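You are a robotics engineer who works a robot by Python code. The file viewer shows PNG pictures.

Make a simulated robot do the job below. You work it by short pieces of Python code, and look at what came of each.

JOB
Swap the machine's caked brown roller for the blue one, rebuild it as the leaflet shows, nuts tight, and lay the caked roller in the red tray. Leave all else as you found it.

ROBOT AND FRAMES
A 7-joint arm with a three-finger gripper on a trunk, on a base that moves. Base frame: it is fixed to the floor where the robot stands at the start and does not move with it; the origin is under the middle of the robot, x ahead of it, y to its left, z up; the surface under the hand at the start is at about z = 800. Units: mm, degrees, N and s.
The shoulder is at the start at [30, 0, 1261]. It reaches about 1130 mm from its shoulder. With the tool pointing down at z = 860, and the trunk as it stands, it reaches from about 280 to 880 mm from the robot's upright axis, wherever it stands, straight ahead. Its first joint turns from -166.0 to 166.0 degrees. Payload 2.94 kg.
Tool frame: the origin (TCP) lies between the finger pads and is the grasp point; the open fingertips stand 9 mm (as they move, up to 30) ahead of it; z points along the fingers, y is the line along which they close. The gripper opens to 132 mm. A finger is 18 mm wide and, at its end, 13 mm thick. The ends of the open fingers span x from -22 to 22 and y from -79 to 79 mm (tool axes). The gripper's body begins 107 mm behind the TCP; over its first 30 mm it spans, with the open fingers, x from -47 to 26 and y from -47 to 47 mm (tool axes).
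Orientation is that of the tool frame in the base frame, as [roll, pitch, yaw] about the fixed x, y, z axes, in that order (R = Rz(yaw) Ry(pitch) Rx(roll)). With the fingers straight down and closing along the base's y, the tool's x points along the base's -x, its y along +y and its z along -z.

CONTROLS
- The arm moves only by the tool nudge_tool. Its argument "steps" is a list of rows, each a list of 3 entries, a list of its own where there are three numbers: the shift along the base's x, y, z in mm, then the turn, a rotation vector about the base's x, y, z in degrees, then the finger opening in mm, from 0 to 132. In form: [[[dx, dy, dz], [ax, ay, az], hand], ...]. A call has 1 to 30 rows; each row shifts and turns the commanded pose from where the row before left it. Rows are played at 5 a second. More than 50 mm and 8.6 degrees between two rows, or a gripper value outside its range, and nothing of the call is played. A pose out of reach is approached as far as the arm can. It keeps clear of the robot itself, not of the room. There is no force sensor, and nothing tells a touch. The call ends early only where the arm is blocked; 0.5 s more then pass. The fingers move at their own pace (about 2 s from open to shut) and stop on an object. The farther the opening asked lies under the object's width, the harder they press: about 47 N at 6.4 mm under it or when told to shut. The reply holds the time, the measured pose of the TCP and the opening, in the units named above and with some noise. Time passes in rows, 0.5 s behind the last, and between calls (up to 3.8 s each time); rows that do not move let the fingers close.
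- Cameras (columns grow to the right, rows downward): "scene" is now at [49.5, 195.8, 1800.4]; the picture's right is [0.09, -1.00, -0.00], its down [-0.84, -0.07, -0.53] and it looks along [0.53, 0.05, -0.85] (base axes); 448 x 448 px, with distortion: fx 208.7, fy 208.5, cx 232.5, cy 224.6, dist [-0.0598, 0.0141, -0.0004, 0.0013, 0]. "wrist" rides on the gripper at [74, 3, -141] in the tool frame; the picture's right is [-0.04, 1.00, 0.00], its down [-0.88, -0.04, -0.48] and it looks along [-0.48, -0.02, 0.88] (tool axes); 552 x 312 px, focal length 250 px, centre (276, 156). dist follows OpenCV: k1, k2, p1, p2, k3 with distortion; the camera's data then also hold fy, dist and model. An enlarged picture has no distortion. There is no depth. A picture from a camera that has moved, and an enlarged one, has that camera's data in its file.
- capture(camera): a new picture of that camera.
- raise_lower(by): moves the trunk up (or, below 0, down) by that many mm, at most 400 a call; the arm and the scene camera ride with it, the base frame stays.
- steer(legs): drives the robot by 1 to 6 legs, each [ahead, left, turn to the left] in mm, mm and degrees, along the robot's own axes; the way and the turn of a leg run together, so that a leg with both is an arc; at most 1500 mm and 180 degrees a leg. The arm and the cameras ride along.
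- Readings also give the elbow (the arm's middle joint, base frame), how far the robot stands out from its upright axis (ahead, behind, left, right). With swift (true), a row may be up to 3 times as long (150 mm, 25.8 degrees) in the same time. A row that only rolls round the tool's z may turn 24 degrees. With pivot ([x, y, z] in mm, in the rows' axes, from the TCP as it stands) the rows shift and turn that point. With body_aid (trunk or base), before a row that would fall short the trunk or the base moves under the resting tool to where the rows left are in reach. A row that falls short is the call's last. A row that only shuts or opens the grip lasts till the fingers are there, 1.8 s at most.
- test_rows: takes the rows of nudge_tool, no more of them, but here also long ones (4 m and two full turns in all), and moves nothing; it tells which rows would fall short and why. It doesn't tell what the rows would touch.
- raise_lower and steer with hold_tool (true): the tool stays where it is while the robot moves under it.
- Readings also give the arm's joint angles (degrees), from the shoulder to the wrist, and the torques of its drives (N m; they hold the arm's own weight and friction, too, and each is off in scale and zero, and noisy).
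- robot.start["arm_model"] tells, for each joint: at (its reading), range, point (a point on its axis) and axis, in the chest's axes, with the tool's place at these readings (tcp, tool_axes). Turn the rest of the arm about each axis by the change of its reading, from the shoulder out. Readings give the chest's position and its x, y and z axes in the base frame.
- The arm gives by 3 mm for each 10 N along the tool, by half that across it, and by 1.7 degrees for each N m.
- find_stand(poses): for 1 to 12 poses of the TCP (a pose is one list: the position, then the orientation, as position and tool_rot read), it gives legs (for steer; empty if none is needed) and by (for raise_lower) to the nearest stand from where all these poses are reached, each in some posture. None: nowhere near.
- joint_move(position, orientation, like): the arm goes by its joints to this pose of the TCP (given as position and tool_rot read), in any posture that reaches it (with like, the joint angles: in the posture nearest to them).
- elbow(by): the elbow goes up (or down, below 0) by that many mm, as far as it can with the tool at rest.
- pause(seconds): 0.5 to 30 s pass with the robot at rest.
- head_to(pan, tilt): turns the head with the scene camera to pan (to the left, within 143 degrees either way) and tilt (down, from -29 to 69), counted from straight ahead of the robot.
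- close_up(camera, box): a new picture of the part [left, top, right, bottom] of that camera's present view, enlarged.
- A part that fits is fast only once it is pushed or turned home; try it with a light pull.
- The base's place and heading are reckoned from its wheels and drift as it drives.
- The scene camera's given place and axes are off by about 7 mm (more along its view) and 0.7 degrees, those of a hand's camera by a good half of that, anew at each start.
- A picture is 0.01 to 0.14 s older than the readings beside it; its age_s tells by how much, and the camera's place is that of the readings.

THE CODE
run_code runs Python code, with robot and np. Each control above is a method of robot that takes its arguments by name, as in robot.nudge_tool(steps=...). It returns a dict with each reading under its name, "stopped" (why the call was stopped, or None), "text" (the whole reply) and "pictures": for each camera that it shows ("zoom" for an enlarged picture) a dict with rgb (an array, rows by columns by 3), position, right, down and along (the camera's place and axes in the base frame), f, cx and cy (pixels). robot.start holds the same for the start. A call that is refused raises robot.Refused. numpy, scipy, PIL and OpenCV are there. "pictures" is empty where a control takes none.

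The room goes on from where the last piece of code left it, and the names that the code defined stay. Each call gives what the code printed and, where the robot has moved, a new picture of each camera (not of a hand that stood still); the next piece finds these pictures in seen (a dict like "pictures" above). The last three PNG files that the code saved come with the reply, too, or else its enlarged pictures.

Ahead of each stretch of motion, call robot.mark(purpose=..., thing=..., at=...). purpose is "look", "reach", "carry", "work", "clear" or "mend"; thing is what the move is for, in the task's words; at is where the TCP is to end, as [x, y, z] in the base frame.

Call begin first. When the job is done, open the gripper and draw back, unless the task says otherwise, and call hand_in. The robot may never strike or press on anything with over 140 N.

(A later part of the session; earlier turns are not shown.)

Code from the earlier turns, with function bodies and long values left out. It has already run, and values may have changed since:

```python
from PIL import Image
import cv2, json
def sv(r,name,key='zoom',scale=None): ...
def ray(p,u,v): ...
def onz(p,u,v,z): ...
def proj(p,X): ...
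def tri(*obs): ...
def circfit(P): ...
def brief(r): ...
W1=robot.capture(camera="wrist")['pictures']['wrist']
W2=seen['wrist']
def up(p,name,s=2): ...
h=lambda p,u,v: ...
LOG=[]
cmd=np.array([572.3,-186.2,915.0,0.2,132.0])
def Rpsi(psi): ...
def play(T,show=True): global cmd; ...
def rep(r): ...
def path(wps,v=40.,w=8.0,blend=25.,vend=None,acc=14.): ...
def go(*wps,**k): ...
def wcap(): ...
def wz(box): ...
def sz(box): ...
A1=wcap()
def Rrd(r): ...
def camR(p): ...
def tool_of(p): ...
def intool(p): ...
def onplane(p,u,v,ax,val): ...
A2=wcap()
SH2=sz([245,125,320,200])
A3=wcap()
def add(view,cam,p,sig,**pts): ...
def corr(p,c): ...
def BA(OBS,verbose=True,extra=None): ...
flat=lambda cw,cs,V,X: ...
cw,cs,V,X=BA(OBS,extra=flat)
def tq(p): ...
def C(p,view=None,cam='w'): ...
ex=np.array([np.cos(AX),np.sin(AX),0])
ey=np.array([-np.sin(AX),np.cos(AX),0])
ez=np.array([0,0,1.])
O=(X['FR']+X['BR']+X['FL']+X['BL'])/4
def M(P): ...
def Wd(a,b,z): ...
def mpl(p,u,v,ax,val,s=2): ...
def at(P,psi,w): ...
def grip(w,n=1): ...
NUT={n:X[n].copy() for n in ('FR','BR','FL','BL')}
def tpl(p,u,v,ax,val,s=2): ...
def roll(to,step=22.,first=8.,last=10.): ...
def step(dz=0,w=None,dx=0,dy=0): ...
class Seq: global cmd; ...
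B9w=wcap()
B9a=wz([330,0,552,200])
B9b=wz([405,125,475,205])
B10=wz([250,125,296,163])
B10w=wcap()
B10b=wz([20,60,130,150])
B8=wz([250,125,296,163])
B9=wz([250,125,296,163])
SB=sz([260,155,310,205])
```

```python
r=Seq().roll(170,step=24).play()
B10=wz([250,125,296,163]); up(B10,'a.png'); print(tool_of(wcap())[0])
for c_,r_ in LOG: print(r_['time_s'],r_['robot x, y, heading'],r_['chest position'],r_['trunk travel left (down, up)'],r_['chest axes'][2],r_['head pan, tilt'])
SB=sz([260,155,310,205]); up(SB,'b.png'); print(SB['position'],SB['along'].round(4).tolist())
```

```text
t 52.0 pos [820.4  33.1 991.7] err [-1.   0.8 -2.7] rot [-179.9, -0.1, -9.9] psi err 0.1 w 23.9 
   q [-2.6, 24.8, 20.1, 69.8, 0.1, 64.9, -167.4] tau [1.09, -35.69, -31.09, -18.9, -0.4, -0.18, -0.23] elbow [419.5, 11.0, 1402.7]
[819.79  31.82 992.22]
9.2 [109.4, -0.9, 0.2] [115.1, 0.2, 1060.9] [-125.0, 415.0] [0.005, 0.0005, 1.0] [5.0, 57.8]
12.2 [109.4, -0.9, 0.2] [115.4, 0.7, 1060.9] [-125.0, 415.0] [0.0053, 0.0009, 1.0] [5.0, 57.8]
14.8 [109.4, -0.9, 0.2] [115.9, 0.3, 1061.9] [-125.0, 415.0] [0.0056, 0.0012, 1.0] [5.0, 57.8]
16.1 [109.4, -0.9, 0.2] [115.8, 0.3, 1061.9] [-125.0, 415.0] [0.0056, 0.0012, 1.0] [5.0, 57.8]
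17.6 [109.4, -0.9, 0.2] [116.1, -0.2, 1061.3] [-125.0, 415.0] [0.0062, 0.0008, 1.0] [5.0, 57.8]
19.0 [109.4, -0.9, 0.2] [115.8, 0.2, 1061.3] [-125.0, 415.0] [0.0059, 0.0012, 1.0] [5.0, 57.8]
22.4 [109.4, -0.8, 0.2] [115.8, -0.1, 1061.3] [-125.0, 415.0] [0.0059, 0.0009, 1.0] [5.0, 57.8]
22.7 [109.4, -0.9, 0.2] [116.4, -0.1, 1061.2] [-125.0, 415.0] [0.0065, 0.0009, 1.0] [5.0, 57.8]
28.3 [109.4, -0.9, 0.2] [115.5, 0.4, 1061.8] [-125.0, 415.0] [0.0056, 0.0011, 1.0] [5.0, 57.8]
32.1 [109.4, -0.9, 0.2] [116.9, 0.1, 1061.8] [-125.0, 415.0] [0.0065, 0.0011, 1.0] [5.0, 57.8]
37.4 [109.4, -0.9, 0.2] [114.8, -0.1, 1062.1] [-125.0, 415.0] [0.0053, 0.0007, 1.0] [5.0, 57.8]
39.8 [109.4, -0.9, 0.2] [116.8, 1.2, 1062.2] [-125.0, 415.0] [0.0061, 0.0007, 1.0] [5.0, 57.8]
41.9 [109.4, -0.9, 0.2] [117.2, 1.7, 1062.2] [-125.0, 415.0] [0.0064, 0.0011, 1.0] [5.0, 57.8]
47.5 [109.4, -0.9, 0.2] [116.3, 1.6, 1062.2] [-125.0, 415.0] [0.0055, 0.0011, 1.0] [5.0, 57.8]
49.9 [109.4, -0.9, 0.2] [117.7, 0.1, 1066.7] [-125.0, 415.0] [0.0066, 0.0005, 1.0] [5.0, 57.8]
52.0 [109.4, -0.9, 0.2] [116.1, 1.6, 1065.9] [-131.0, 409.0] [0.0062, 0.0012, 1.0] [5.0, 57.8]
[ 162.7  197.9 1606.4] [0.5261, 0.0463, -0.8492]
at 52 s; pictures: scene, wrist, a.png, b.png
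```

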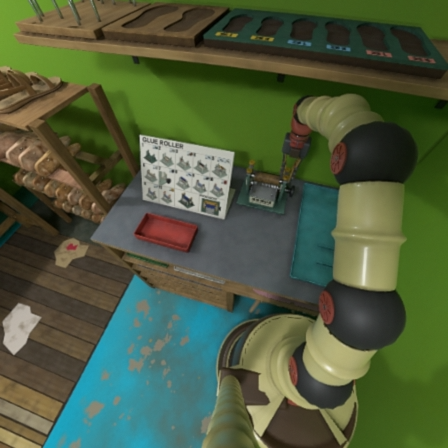

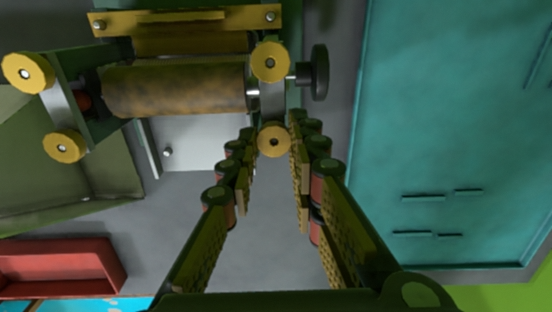

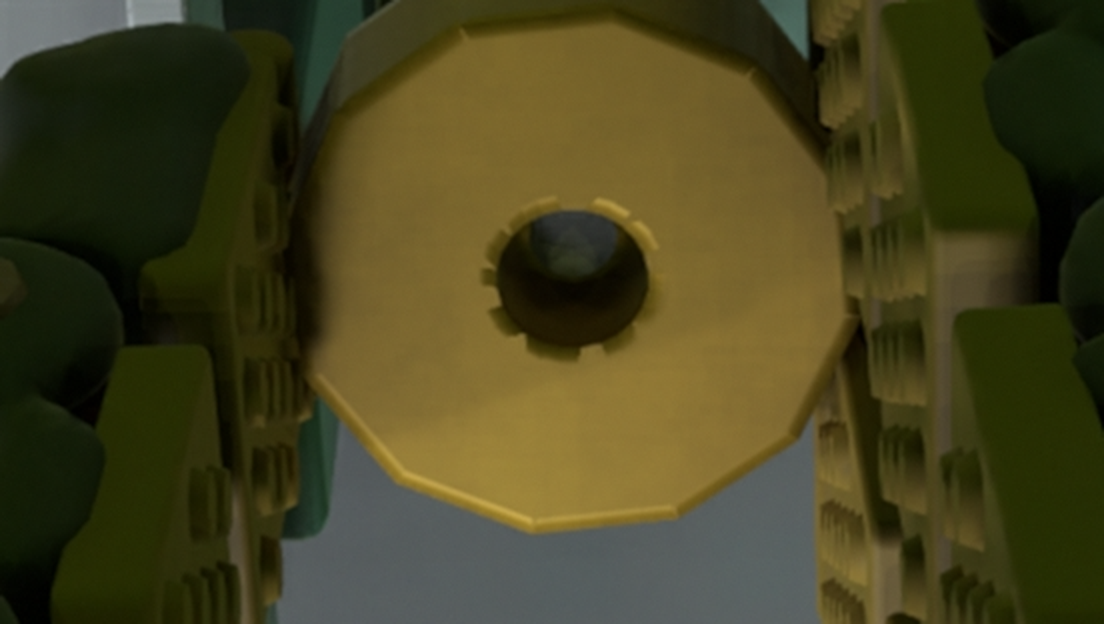

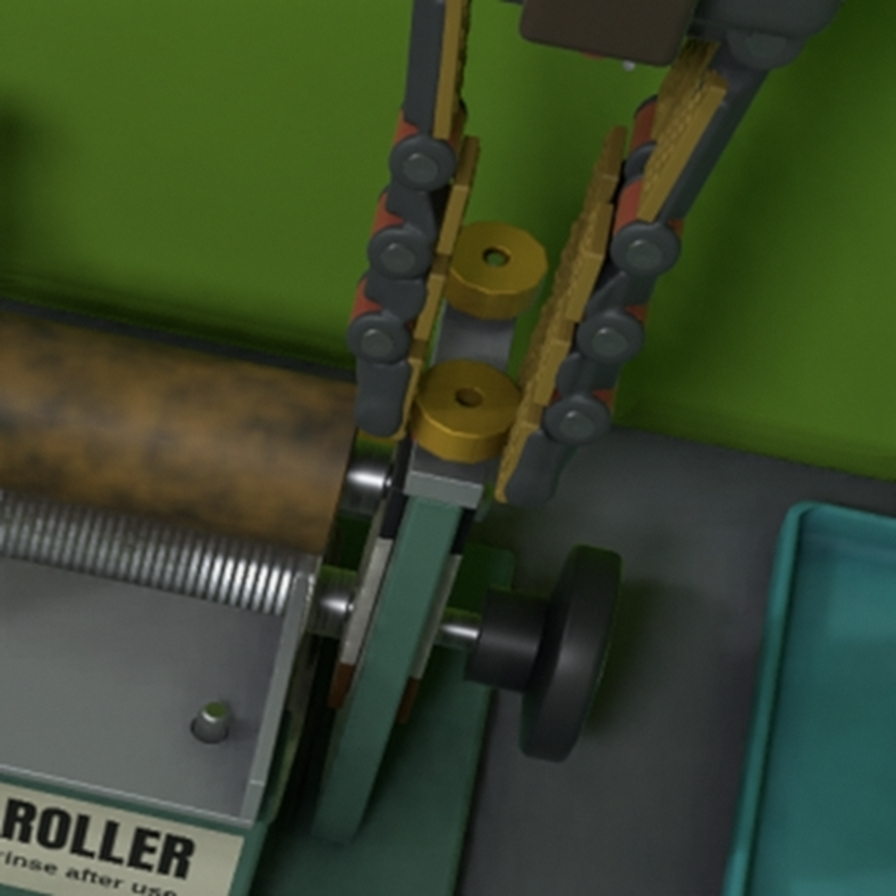

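```python
Seq().step(dz=-2.6).grip(34).roll(-165,step=24,first=12,last=12).grip(16).play()
B8=wz([250,125,296,163]); up(B8,'a.png')
r=Seq().step(dz=3.5).roll(0,step=24).play()
B9=wz([250,125,296,163]); up(B9,'b.png'); print(tool_of(wcap())[0])
```

```text
t 57.7 pos [821.8  32.3 990.9] err [ 0.4  0.  -0.9] rot [179.9, 0.1, 14.9] psi err -0.1 w 24.6 
   q [-2.7, 25.0, 20.1, 69.5, -0.1, 65.0, 168.0] tau [1.56, -32.33, -26.14, -14.74, -0.35, 0.92, -0.26] elbow [421.3, 13.1, 1398.4]
t 60.1 pos [820.1  32.3 996.9] err [-1.3  0.   1.6] rot [-180.0, -0.2, -179.9] psi err 0.1 w 24.6 
   q [-2.6, 25.1, 19.8, 69.0, 0.1, 66.0, 2.6] tau [-0.95, -32.01, -28.86, -18.15, 0.17, -1.25, -0.24] elbow [421.3, 13.1, 1398.4]
[819.46  31.93 997.15]
at 60 s; pictures: scene, wrist, a.png, b.png
```

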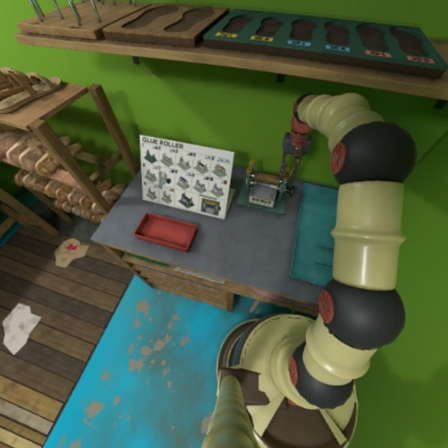

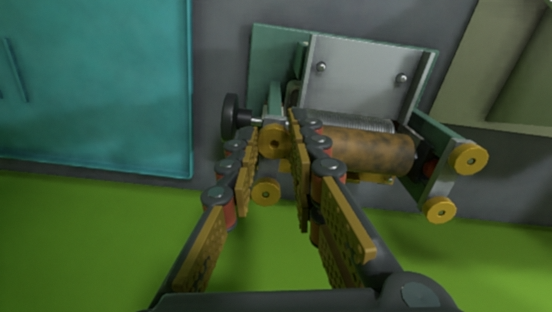

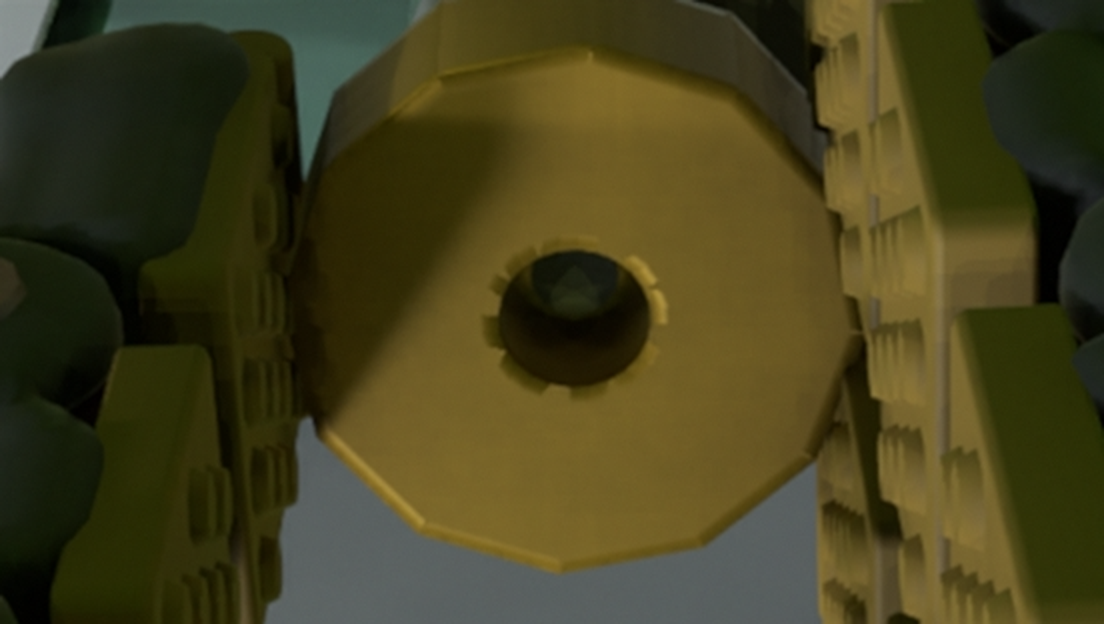

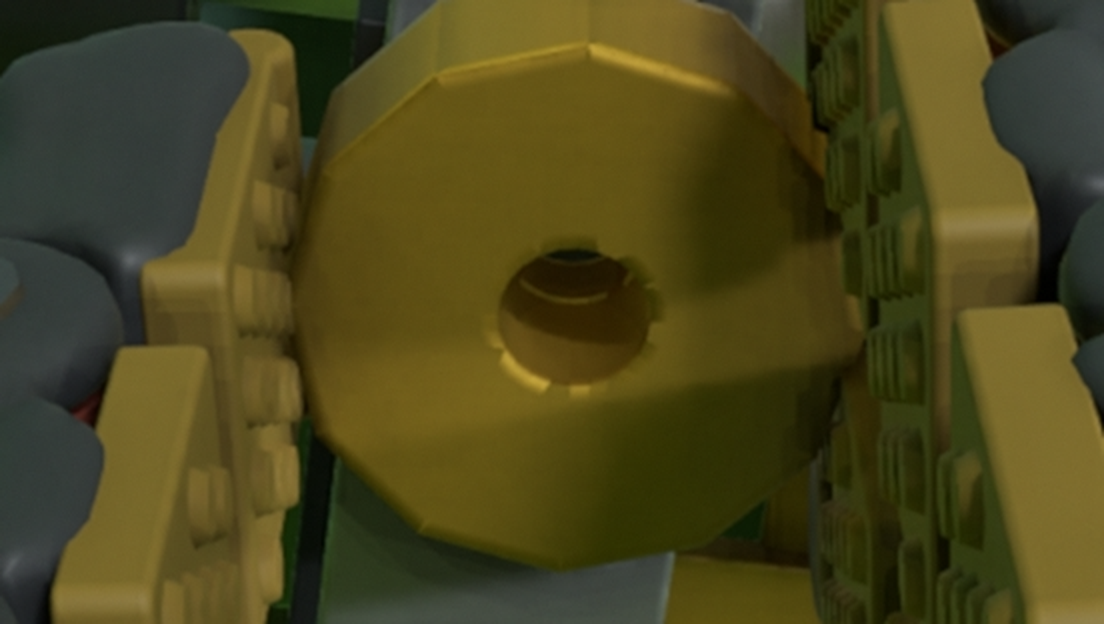

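```python
def crop(p,box,s,name,grid=None):
    im=Image.fromarray(p['rgb']).crop(box);im=im.resize((im.width*s,im.height*s),Image.BICUBIC);im.save(name)
def ortho(p,z,a0,a1,b0,b1,res=1.,gray=False):
    """top view in machine axes: up=+a, left=+b"""
    aa,bb=np.meshgrid(np.arange(a1,a0,-res),np.arange(b1,b0,-res),indexing='ij')
    P=O+aa[...,None]*ex+bb[...,None]*ey+z*ez
    uv=proj(p,P.reshape(-1,3)).reshape(aa.shape+(2,)).astype(np.float32)
    im=cv2.remap(p['rgb'],uv[...,0],uv[...,1],cv2.INTER_CUBIC)
    return cv2.cvtColor(im,cv2.COLOR_RGB2GRAY).astype(float) if gray else im
def hp(g): return cv2.GaussianBlur(g,(0,0),1.2)-cv2.GaussianBlur(g,(0,0),8)
for z in range(796,818,2):
    out=[]
    for p1,p2 in [(C(W2),C(A2,'A2')),(C(W2),C(B10w)),(C(W1,'W1'),C(A2,'A2'))]:
        g1=hp(ortho(p1,z,-320,-180,-420,-270,gray=True));g2=hp(ortho(p2,z,-320,-180,-420,-270,gray=True))
        out.append(np.corrcoef(g1.ravel(),g2.ravel())[0,1])
    print(z,np.round(out,2))
im=np.hstack([ortho(p,806,-400,140,-570,-170) for p in (C(W2),C(A2,'A2'),C(W1,'W1'))]);Image.fromarray(im).save('a.png')
print(M(X['mFL']),M(X['mNR']),M(X['rN']))
```

```text
796 [ 0.03  0.24 -0.13]
798 [-0.15  0.06 -0.33]
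800 [-0.35 -0.27 -0.46]
802 [-0.42 -0.48 -0.43]
804 [-0.28 -0.29 -0.21]
806 [0.06 0.22 0.15]
808 [0.44 0.62 0.51]
810 [0.65 0.55 0.71]
812 [0.58 0.14 0.66]
814 [ 0.29 -0.2   0.42]
816 [-0.02 -0.28  0.12]
[ 126.93 -193.02  812.12] [-391.16 -549.68  812.  ] [ -97.97 -501.2   827.57]
at 60 s; pictures: a.png
```

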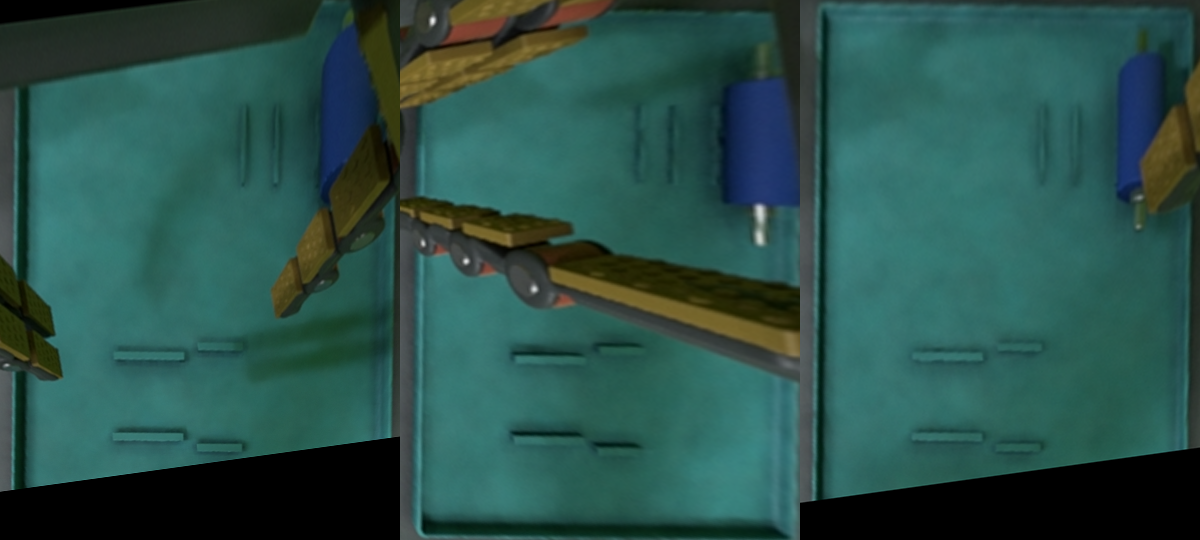

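```python
def hp2(g): return cv2.GaussianBlur(g,(0,0),2)-cv2.GaussianBlur(g,(0,0),9)
for z in range(796,816,2):
    out=[]
    for p1,p2,reg in [(C(W2),C(B10w),(-170,-20,-400,-250)),(C(W2),C(A3,'A3'),(-120,40,-390,-260)),(C(A1,'A1'),C(A3,'A3'),(-100,50,-390,-260)),(C(B9w),C(B10w),(-60,60,-390,-220)),(C(B9w),C(A3,'A3'),(-60,90,-390,-220))]:
        g1=hp2(ortho(p1,z,*reg,gray=True))[10:-10,10:-10];g2=hp2(ortho(p2,z,*reg,gray=True))[10:-10,10:-10]
        out.append(np.corrcoef(g1.ravel(),g2.ravel())[0,1])
    print(z,np.round(out,2))
crop(W2,(190,0,360,140),6,'a.png')
```

```text
796 [0.22 0.03 0.12 0.51 0.59]
798 [0.38 0.07 0.13 0.56 0.61]
800 [0.5  0.11 0.14 0.6  0.61]
802 [0.52 0.12 0.14 0.63 0.6 ]
804 [0.42 0.11 0.14 0.65 0.58]
806 [0.28 0.06 0.14 0.65 0.55]
808 [0.17 0.03 0.13 0.64 0.51]
810 [ 0.1  -0.01  0.12  0.62  0.47]
812 [ 0.07 -0.04  0.1   0.6   0.43]
814 [ 0.06 -0.06  0.08  0.57  0.39]
at 60 s; pictures: a.png
```

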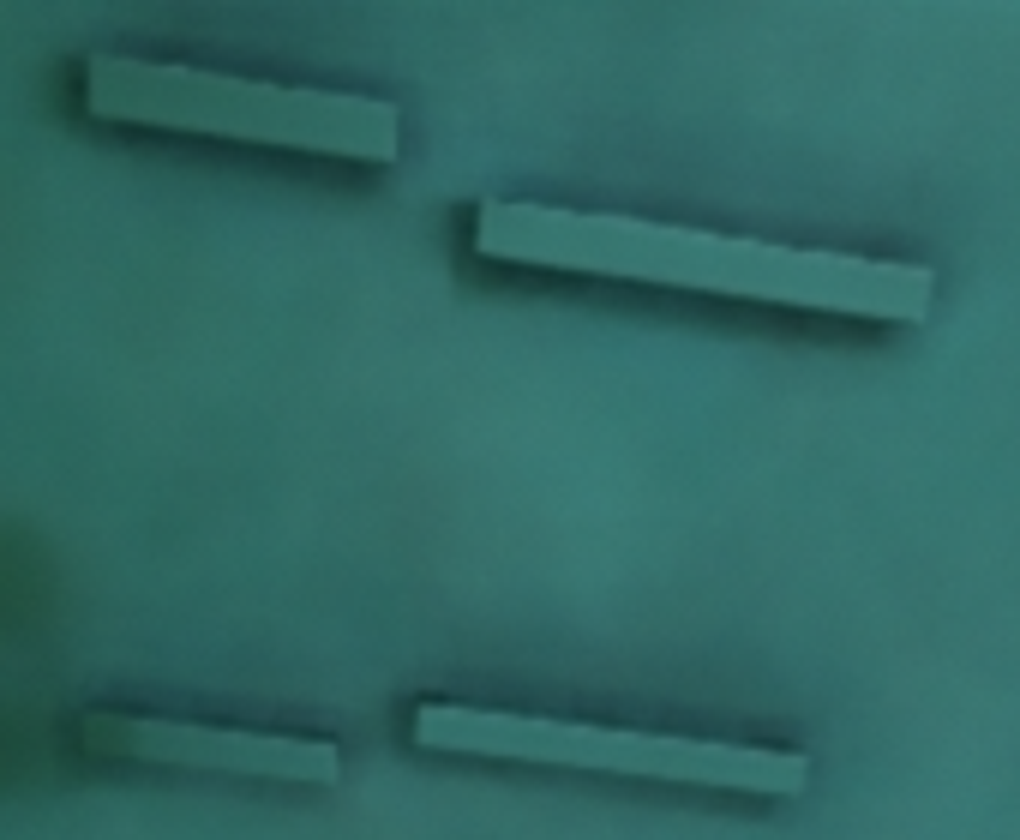

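```python
def mt(a,b,z,psi,w): return at(Wd(a,b,z),psi,w)
PARK={'FR':(-120,-245),'BR':(-62,-245),'FL':(-4,-245),'BL':(54,-245)}
a,b=PARK['FR']
robot.mark(purpose="carry",thing="front right nut",at=Wd(a,b,834).round(1).tolist())
r=go(mt(-27.2,-80.5,1025,0,16),mt(-105,-225,1010,-10,16),mt(a,b,870,-10,16),mt(a,b,834,-10,16),blend=[14,70,20],vend=3,acc=10)
D1=wz([186,90,366,200]); up(D1,'a.png'); print(tool_of(wcap())[0])
SB=sz([285,185,345,245]); up(SB,'b.png')
```

```text
t 62.9 pos [ 699.8 -113.7  834.8] err [-1.4 -0.4  1.6] rot [179.8, 0.0, 170.2] psi err 0.2 w 24.6 
   q [11.8, 16.5, 33.7, 88.1, 0.3, 41.5, -2.1] tau [1.63, -22.2, -21.96, -12.24, -0.19, -0.59, -0.31] elbow [397.0, -53.2, 1385.2]
[ 698.72 -112.58  834.76]
at 63 s; pictures: scene, wrist, a.png, b.png
```

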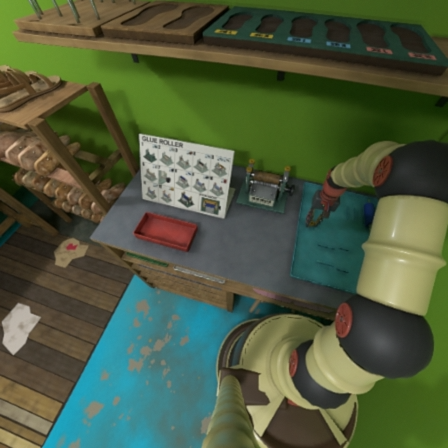

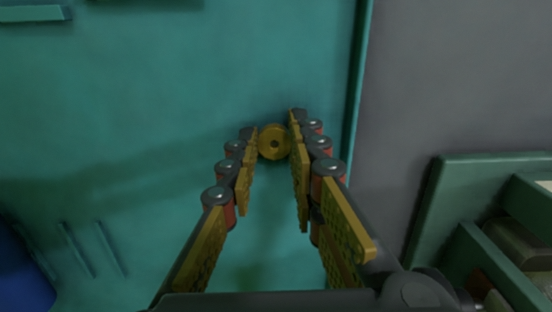

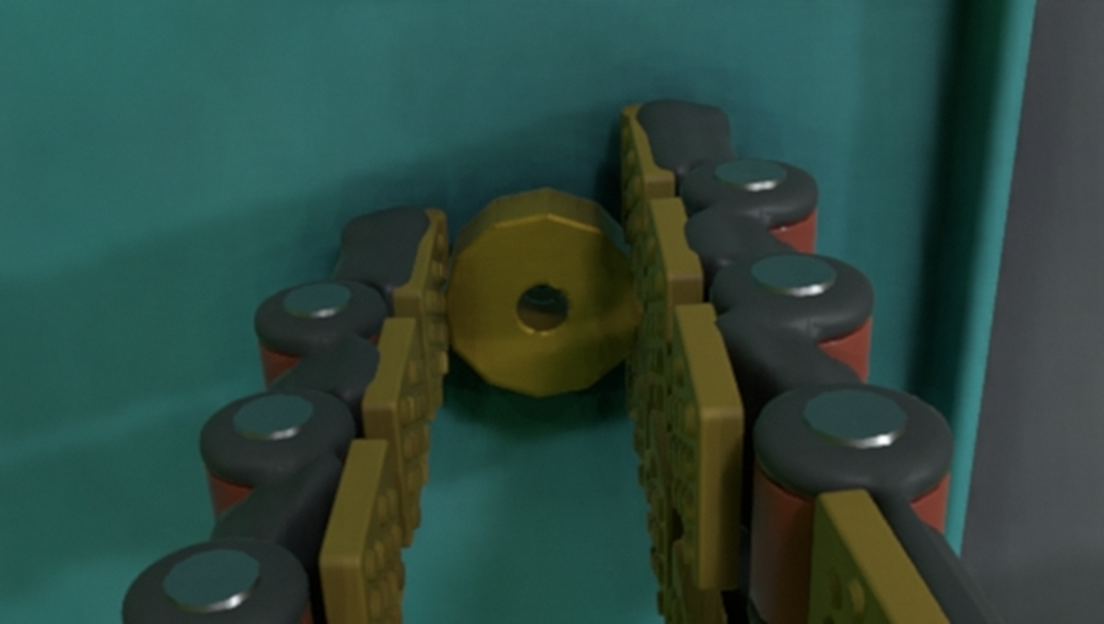

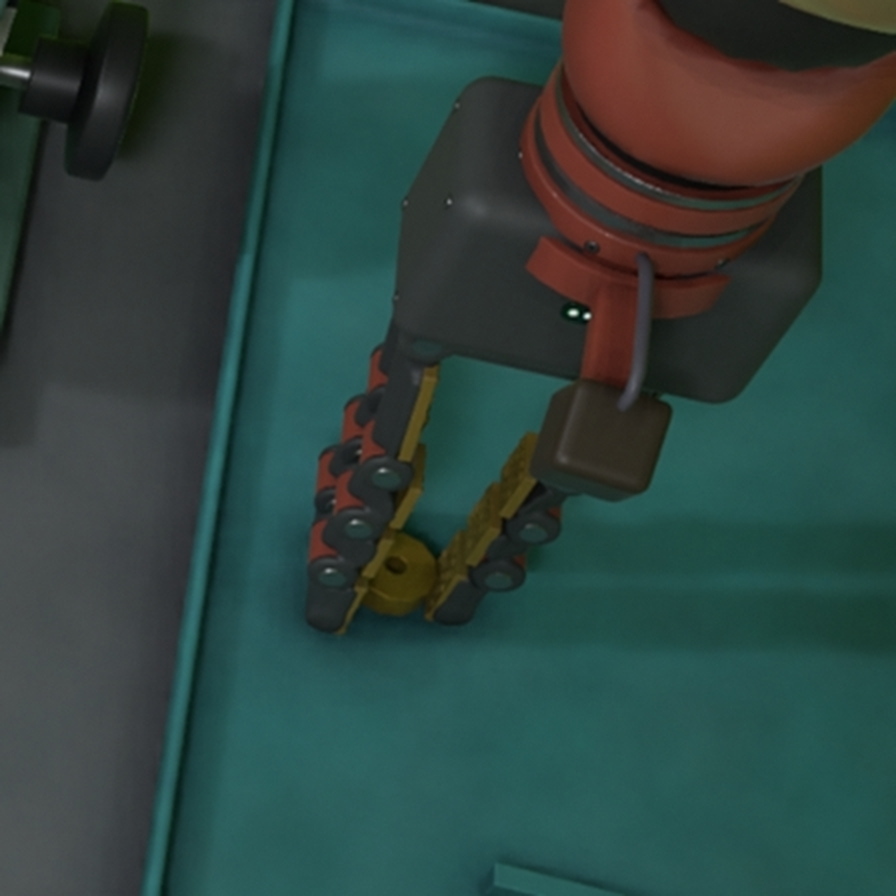

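```python
t,R=tool_of(A2);q=corr(SH2,cs)
for u,v in [(338,45),(363,109),(345,0)]:
    o,d=ray(q,u/2,v/2);o=R.T@(o-t);d=R.T@d;print('camera housing',o+d*(3-o[1])/d[1],o+d*(-12-o[1])/d[1])
PK={'FR':cmd.copy()}
a,b=PARK['FR']
robot.mark(purpose="clear",thing="front right nut",at=Wd(a,b,870).round(1).tolist())
grip(36)
D2=wz([186,90,366,200]); up(D2,'a.png')
robot.mark(purpose="reach",thing="back right nut",at=Wd(27.2,-80.6,987).round(1).tolist())
r=go(mt(a,b,900,-15,36),mt(-70,-200,1025,-45,36),mt(27.2,-80.6,1025,-100,36),mt(27.2,-80.6,987.3,-100,36),blend=[40,60,20],vend=3,acc=10)
E1=wz([186,90,366,200]); up(E1,'b.png'); print(tool_of(wcap())[0],NUT['BR'])
```

```text
camera housing [  91.77    3.   -153.79] [  93.46  -12.   -163.22]
camera housing [  80.86    3.   -134.02] [  82.79  -12.   -143.89]
camera housing [  92.21    3.   -167.67] [  93.89  -12.   -176.79]
t 63.7 pos [ 699.5 -112.7  832.9] err [-1.7  0.6 -0.3] rot [179.9, 0.0, 169.6] psi err -0.4 w 35.8 
   q [11.8, 16.6, 33.8, 88.1, 0.3, 41.4, -1.5] tau [0.83, -24.32, -22.57, -11.79, -0.29, -0.02, -0.21] elbow [396.1, -51.5, 1388.1]
t 67.4 pos [875.3  22.8 986.6] err [0.4 0.1 0.1] rot [-179.7, 0.2, 79.9] psi err -0.1 w 35.8 
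   q [-1.7, 34.4, 16.1, 58.7, 0.0, 70.8, 101.8] tau [0.83, -35.42, -27.51, -15.58, -0.17, 0.14, -0.26] elbow [462.8, 10.7, 1357.5]
[874.46  22.94 986.76] [873.79  23.21 965.49]
at 67 s; pictures: scene, wrist, a.png, b.png
```

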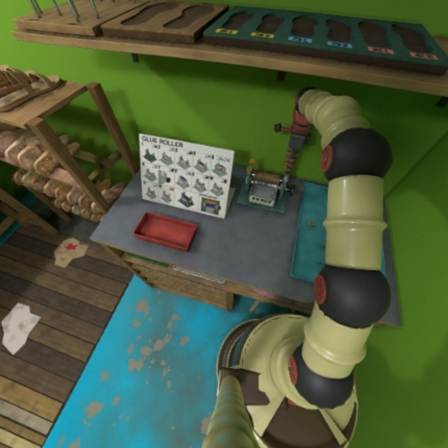

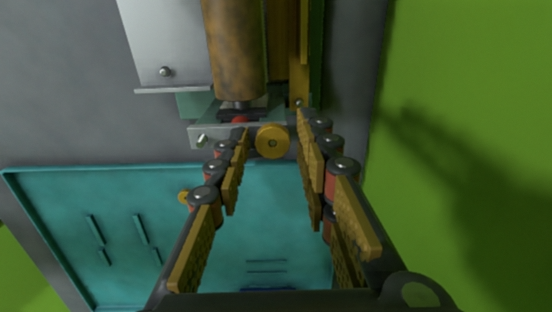

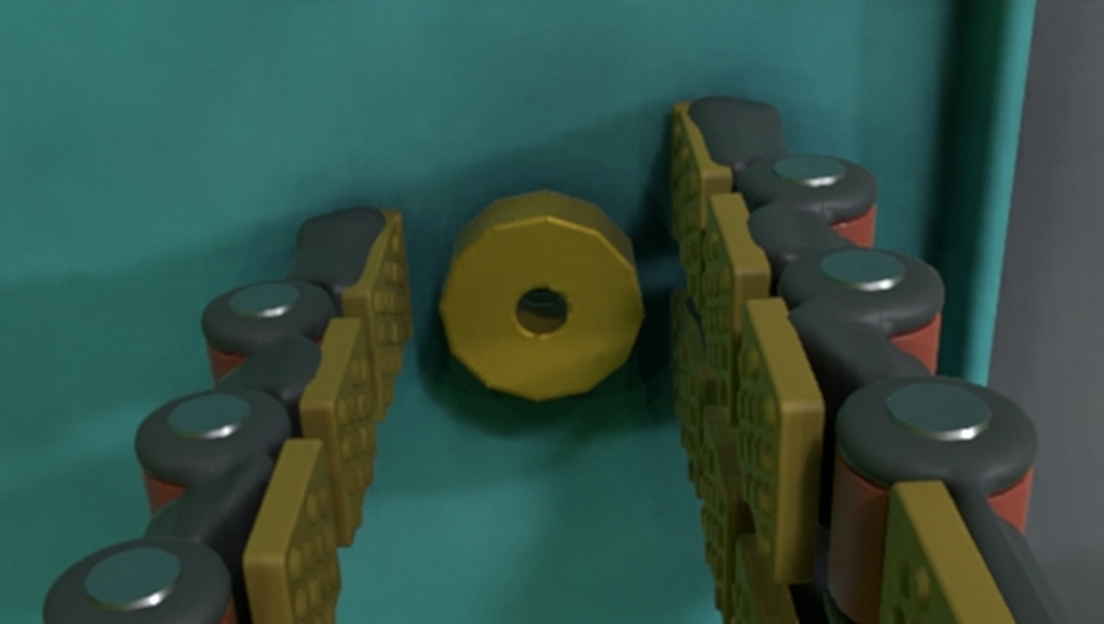

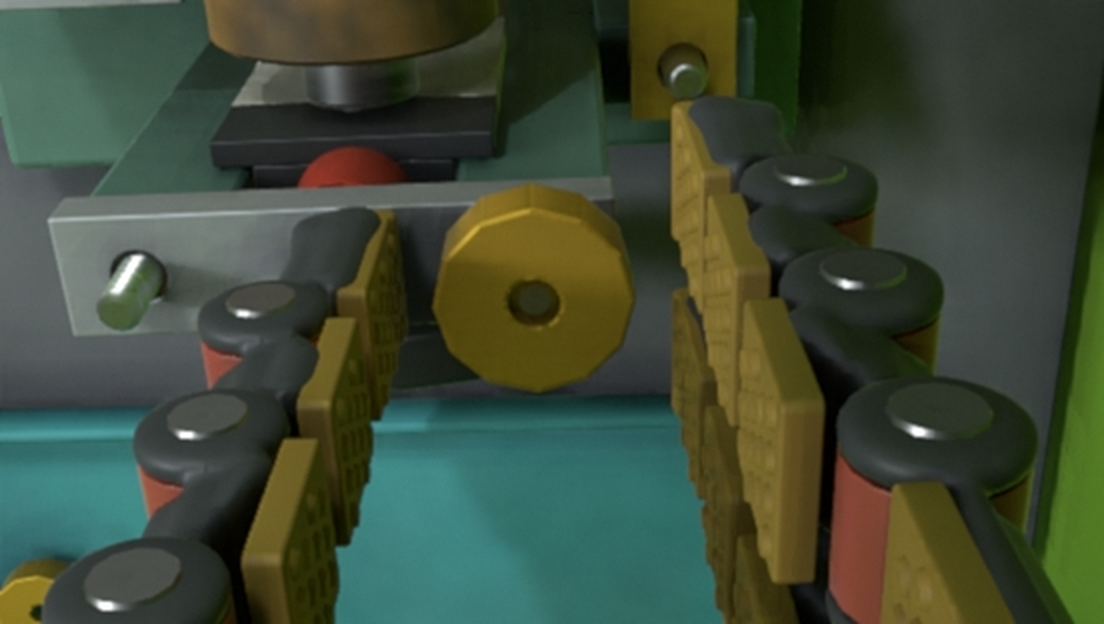

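```python
def rollz(s,to,dz=0.,first=8.,last=12.,stepd=24.):
    """first row (<=8 deg) carries the z change, the rest are pure rolls"""
    def f():
        T=roll(to,step=stepd,first=first,last=last)
        for t in T: t[2]+=dz
        return T
    return s._do(f)
Seq.rollz=rollz
def unscrew(lo,hi,total,first_to=None):
    done=0;k=0
    while done<total-1e-6:
        s=Seq()
        if k: s.grip(34).rollz(lo,dz=0.9)
        s.grip(16)
        start=lo if k else cmd[3]
        to=min(hi,start+total-done);last=done+to-start>=total-1e-6
        if k: s.play(show=False); s=Seq()
        s.rollz(to,dz=2.5 if last else 0,first=8 if k else 5)
        r=s.play();done+=to-start;k+=1;print('turned',done)
    return r
robot.mark(purpose="work",thing="back right nut",at=Wd(27.2,-80.6,994).round(1).tolist())
r=unscrew(-165,170,1520)
E2=wz([250,125,296,163]); up(E2,'a.png'); print(tool_of(wcap())[0])
SB=sz([260,150,310,200]); up(SB,'b.png')
E3=wz([170,70,400,220]); up(E3,'c.png')
```

```text
t 71.9 pos [875.3  23.2 987. ] err [0.4 0.5 0.5] rot [179.8, 0.0, -9.9] psi err 0.1 w 24.4 
   q [-1.7, 34.3, 16.1, 58.8, -0.1, 70.6, -168.2] tau [1.63, -33.26, -26.49, -15.61, -0.29, -0.36, -0.24] elbow [462.8, 10.7, 1357.5]
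turned 270.0
t 81.6 pos [876.4  22.8 989.5] err [1.5 0.1 2.1] rot [179.9, -0.1, -9.8] psi err 0.2 w 23.9 
   q [-1.6, 34.1, 16.0, 58.9, 0.0, 70.5, -168.5] tau [0.87, -33.57, -25.37, -13.77, -0.43, 0.91, -0.27] elbow [464.7, 10.0, 1359.2]
turned 605.0
t 91.1 pos [874.4  23.7 990. ] err [-0.5  1.   1.7] rot [-179.9, -0.2, -9.8] psi err 0.2 w 24.4 
   q [-1.6, 33.9, 16.1, 59.0, 0.1, 70.4, -168.5] tau [0.63, -32.42, -24.94, -13.64, -0.39, 0.47, -0.27] elbow [463.6, 9.8, 1359.2]
turned 940.0
t 100.5 pos [874.4  23.5 990. ] err [-0.5  0.8  0.8] rot [-180.0, 0.0, -9.7] psi err 0.3 w 23.9 
   q [-1.6, 33.9, 16.0, 59.0, 0.0, 70.7, -168.6] tau [2.12, -35.59, -27.35, -15.2, -0.62, 0.91, -0.26] elbow [462.7, 8.7, 1359.4]
turned 1275.0
t 109.0 pos [874.1  23.  994. ] err [-0.8  0.3  1.4] rot [179.9, -0.4, -99.7] psi err 0.3 w 23.9 
   q [-1.7, 34.2, 15.7, 58.6, -0.3, 71.4, -78.2] tau [1.37, -34.87, -27.67, -16.26, -0.31, 0.36, -0.21] elbow [464.4, 8.9, 1356.8]
turned 1520.0
[874.1   24.79 993.67]
at 109 s; pictures: scene, wrist, a.png, b.png, c.png
```

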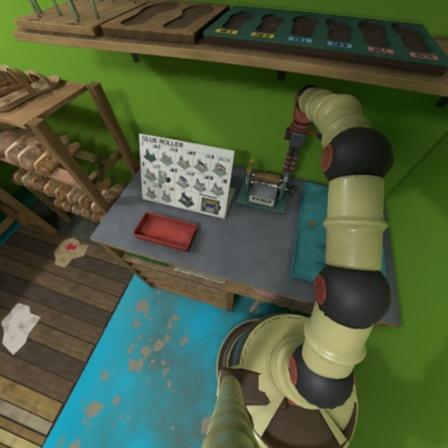

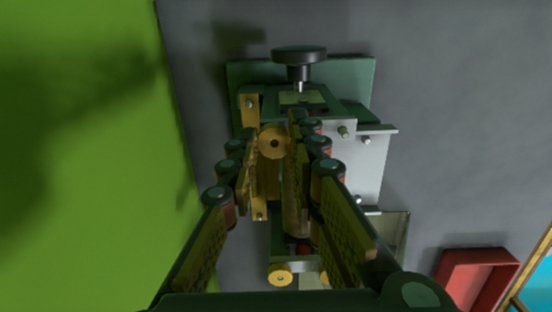

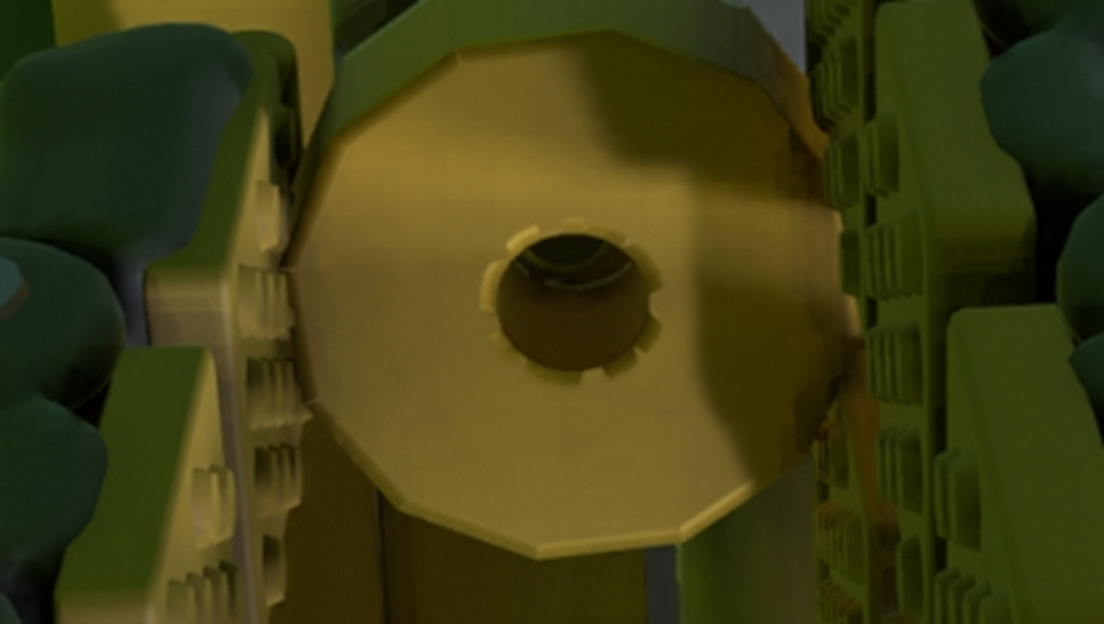

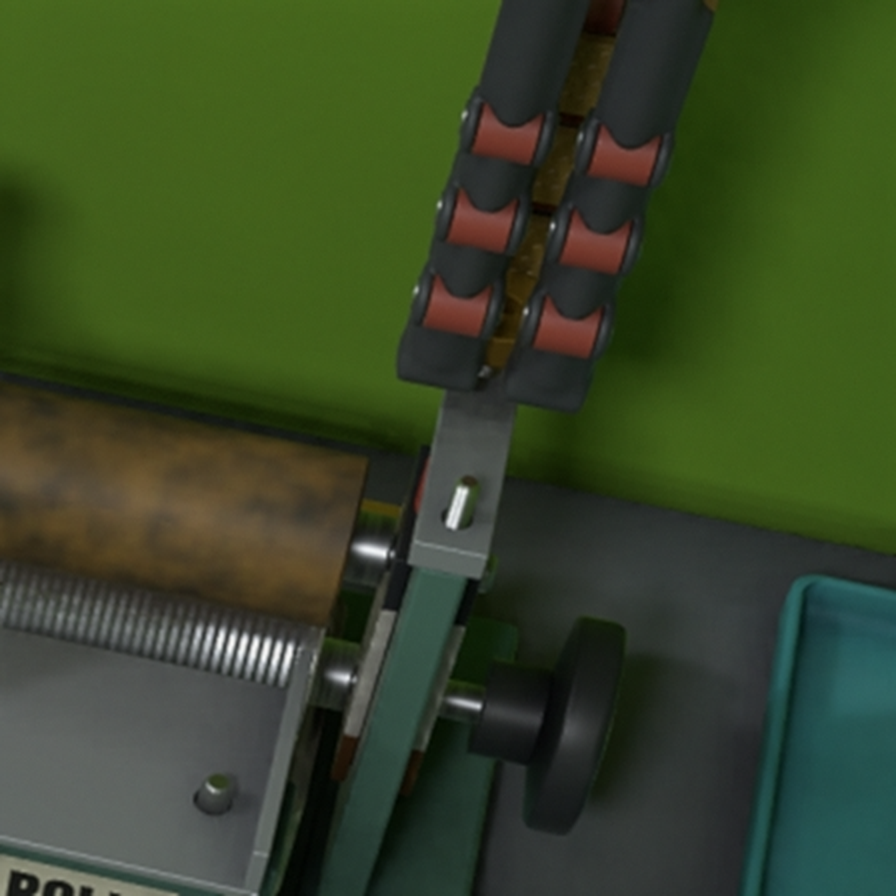

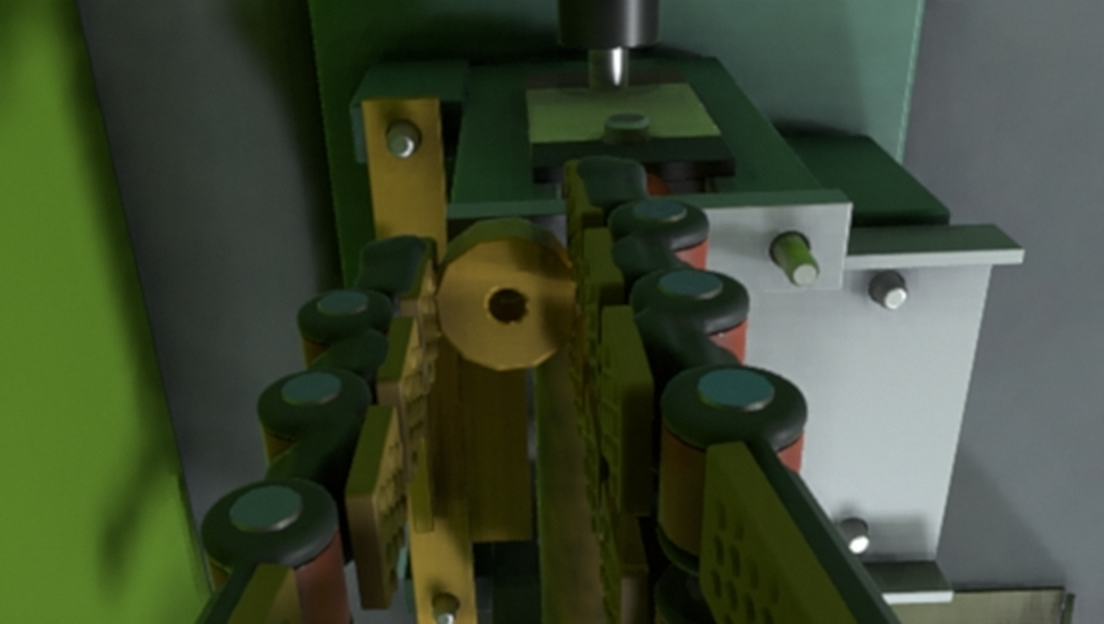

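```python
def park_nut(n,name,a0,b0,psi_mid):
    a,b=PARK[n]
    robot.mark(purpose="carry",thing=name,at=Wd(a,b,834.5).round(1).tolist())
    r=go(mt(a0,b0,1022,cmd[3],16),mt(a+(a0-a)*.15,-215,1015,psi_mid,16),mt(a,b,875,-10,16),mt(a,b,834.5,-10,16),blend=[12,60,20],vend=3,acc=10)
    PK[n]=cmd.copy()
    robot.mark(purpose="clear",thing=name,at=Wd(a,b,900).round(1).tolist())
    grip(36)
    return wz([186,90,366,200])
D3=park_nut('BR',"back right nut",27.2,-80.6,25); up(D3,'a.png')
a,b=PARK['BR']
robot.mark(purpose="reach",thing="back left nut",at=Wd(27.2,80.6,987).round(1).tolist())
r=go(mt(a,b,900,-15,36),mt(-45,-200,1025,-35,36),mt(27.2,80.7,1025,-100,36),mt(27.2,80.7,987.3,-100,36),blend=[40,60,20],vend=3,acc=10)
E1=wz([186,90,366,200]); up(E1,'b.png'); Ew=wcap(); print(tool_of(Ew)[0],NUT['BL'])
SB=sz([205,110,300,205]); up(SB,'c.png')
```

```text
t 113.3 pos [ 758.2 -124.3  834.3] err [-0.1 -0.8  0.6] rot [180.0, -0.5, 170.2] psi err 0.2 w 23.9 
   q [11.5, 24.5, 30.1, 79.0, 0.1, 46.6, -1.7] tau [0.22, -28.58, -25.18, -13.56, -0.11, 0.17, -0.23] elbow [432.4, -60.6, 1360.2]
t 114.3 pos [ 757.7 -123.5  833.9] err [-0.6  0.   0.2] rot [179.9, 0.0, 169.9] psi err -0.1 w 35.5 
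   q [11.5, 24.2, 30.3, 79.3, 0.2, 45.9, -1.4] tau [1.32, -30.12, -25.48, -13.21, -0.15, 0.2, -0.28] elbow [430.1, -59.6, 1361.8]
t 119.2 pos [903.3 180.7 985.5] err [ 0.1 -0.8 -1. ] rot [-180.0, -0.2, 80.1] psi err 0.1 w 35.5 
   q [-13.1, 44.4, 11.2, 47.5, 0.3, 76.5, 113.0] tau [1.2, -38.01, -28.69, -15.98, -0.25, 0.28, -0.28] elbow [494.0, 81.0, 1312.9]
[904.15 181.45 985.25] [902.12 182.04 965.57]
at 119 s; pictures: scene, wrist, a.png, b.png, c.png
```

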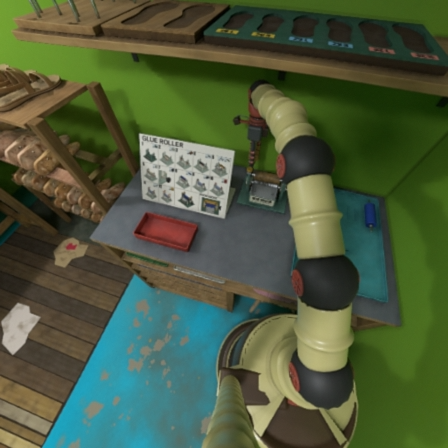

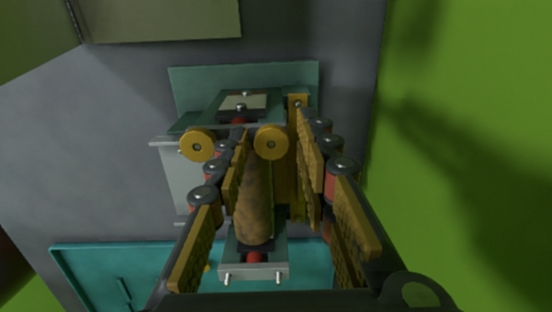

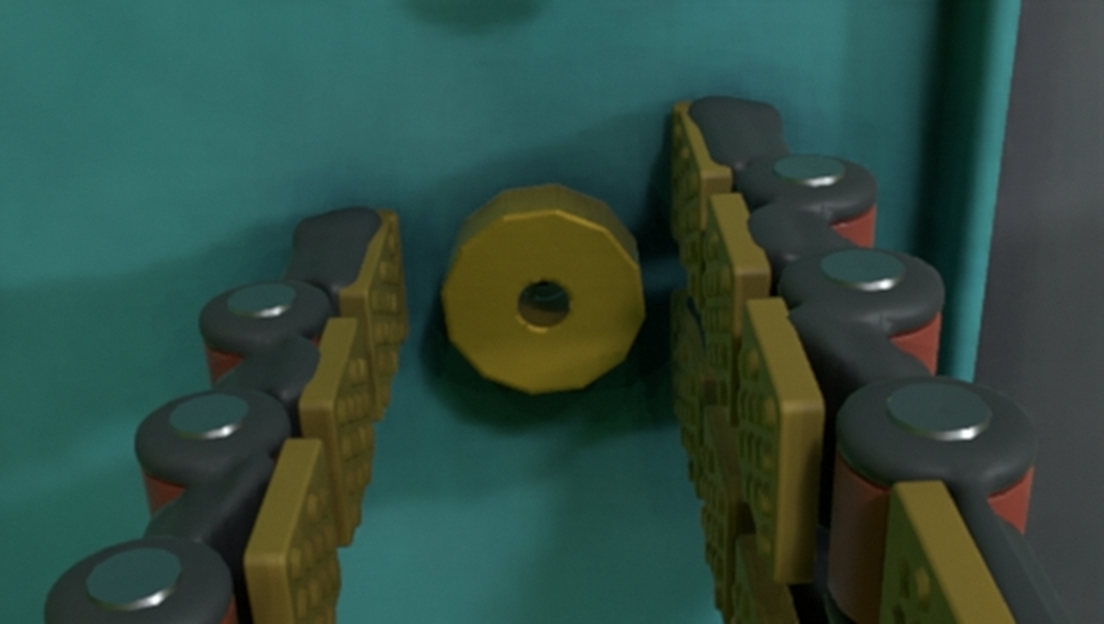

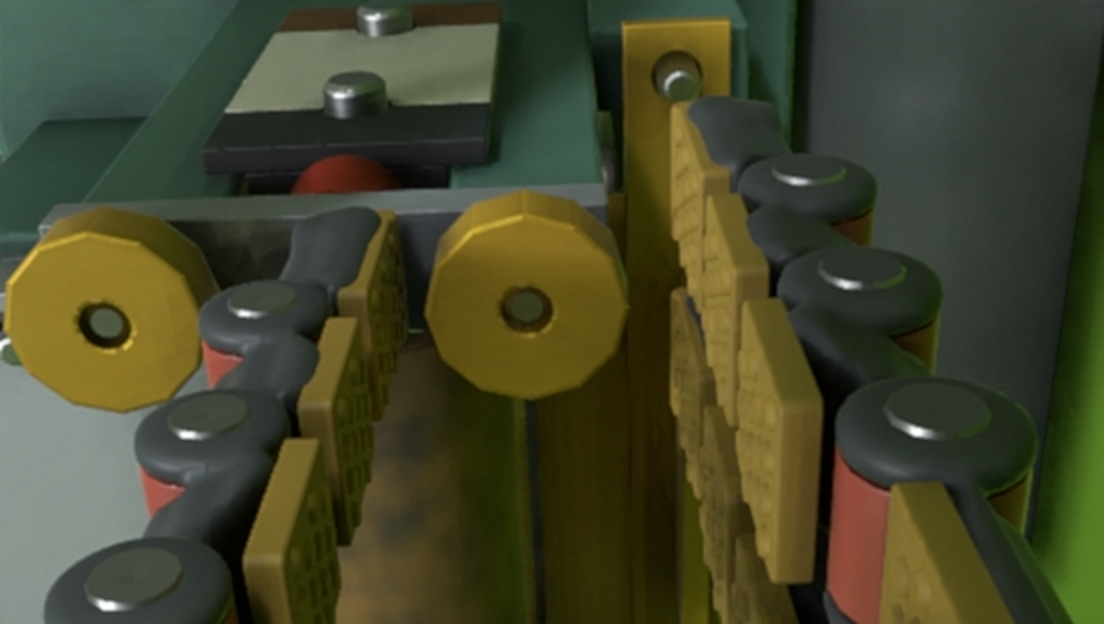

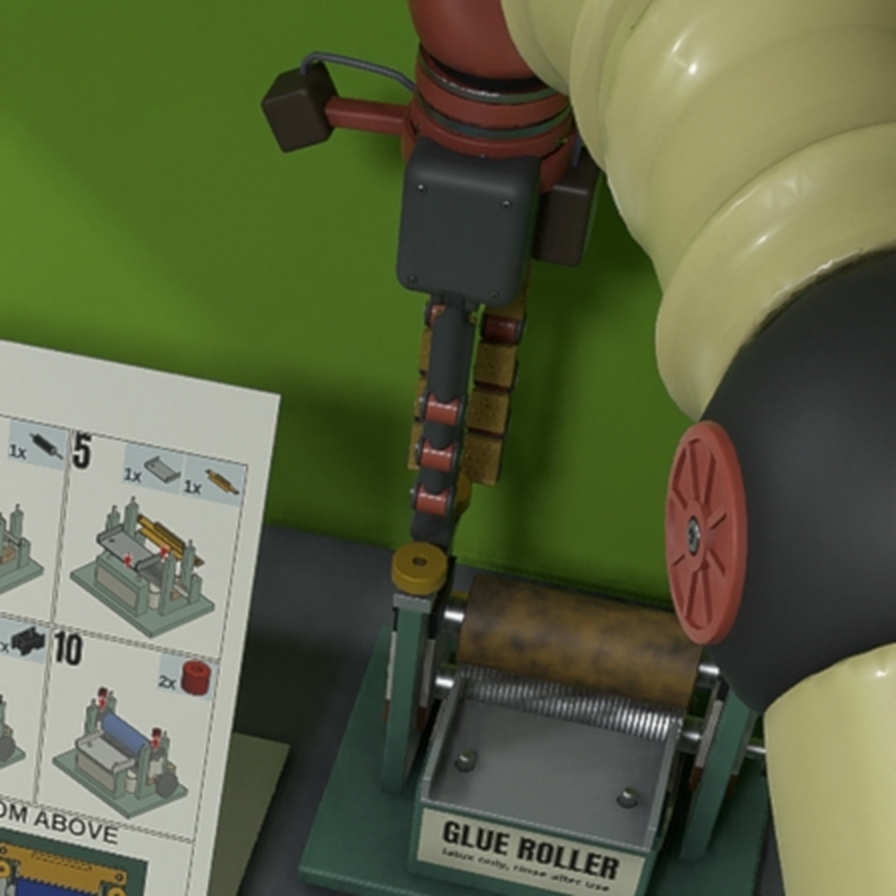

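```python
E1L=E1; EwL=Ew
E4=wz([195,80,295,140]); up(E4,'a.png')
E5=wz([205,225,305,290]); up(E5,'b.png')
print(tpl(E1,526,309,2,20))
robot.mark(purpose="work",thing="back left nut",at=Wd(27.2,80.7,994).round(1).tolist())
play([step(dx=-1.6,dy=0.5,dz=1.8)])
r=unscrew(-155,180,1520)
E2=wz([250,125,296,163]); up(E2,'c.png'); print(tool_of(wcap())[0])
```

```text
[-0.58 -1.68 20.  ]
t 119.7 pos [899.7 181.1 988.2] err [-1.9 -0.9 -0.1] rot [-180.0, -0.2, 80.1] psi err 0.1 w 35.5 
   q [-13.2, 43.8, 11.4, 48.0, 0.3, 76.4, 113.1] tau [1.1, -37.31, -28.39, -16.14, -0.23, 0.25, -0.28] elbow [494.1, 84.5, 1318.2]
t 124.1 pos [901.7 181.1 987.6] err [ 0.1 -0.9 -0.7] rot [179.9, -0.3, 0.2] psi err 0.2 w 24.4 
   q [-13.3, 43.7, 11.3, 48.4, -0.2, 75.9, -166.7] tau [-1.0, -40.46, -29.25, -15.94, 0.47, 1.17, -0.24] elbow [489.2, 83.0, 1320.5]
turned 280.0
t 133.4 pos [901.3 180.8 989.8] err [-0.3 -1.2  0.6] rot [180.0, -0.1, 0.1] psi err 0.1 w 24.1 
   q [-13.3, 44.2, 10.7, 48.0, 0.0, 76.6, -166.6] tau [-3.12, -36.37, -27.89, -16.24, 0.93, -0.4, -0.28] elbow [491.8, 83.4, 1319.3]
turned 615.0
t 142.6 pos [901.2 181.7 991.6] err [-0.4 -0.3  1.5] rot [179.8, -0.2, 0.2] psi err 0.2 w 24.1 
   q [-13.4, 44.0, 10.7, 48.3, -0.3, 76.5, -166.6] tau [-1.45, -37.31, -26.69, -14.19, 0.58, 1.05, -0.18] elbow [491.1, 81.1, 1315.3]
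turned 950.0
t 151.9 pos [902.  180.6 991.7] err [ 0.4 -1.4  0.7] rot [179.8, 0.1, 0.4] psi err 0.4 w 24.1 
   q [-13.3, 44.4, 10.4, 47.9, -0.2, 77.0, -166.9] tau [-1.73, -37.71, -27.33, -14.87, 0.71, 0.27, -0.3] elbow [493.9, 85.3, 1316.0]
turned 1285.0
t 160.1 pos [901.8 181.  996.3] err [ 0.2 -1.   1.9] rot [-179.8, 0.0, -99.8] psi err 0.2 w 24.1 
   q [-13.3, 44.1, 10.4, 48.1, -0.1, 76.9, -66.9] tau [-1.51, -37.24, -28.02, -15.9, 0.66, 0.63, -0.24] elbow [492.8, 85.1, 1320.3]
turned 1520.0
[900.98 181.55 995.13]
at 160 s; pictures: scene, wrist, a.png, b.png, c.png
```

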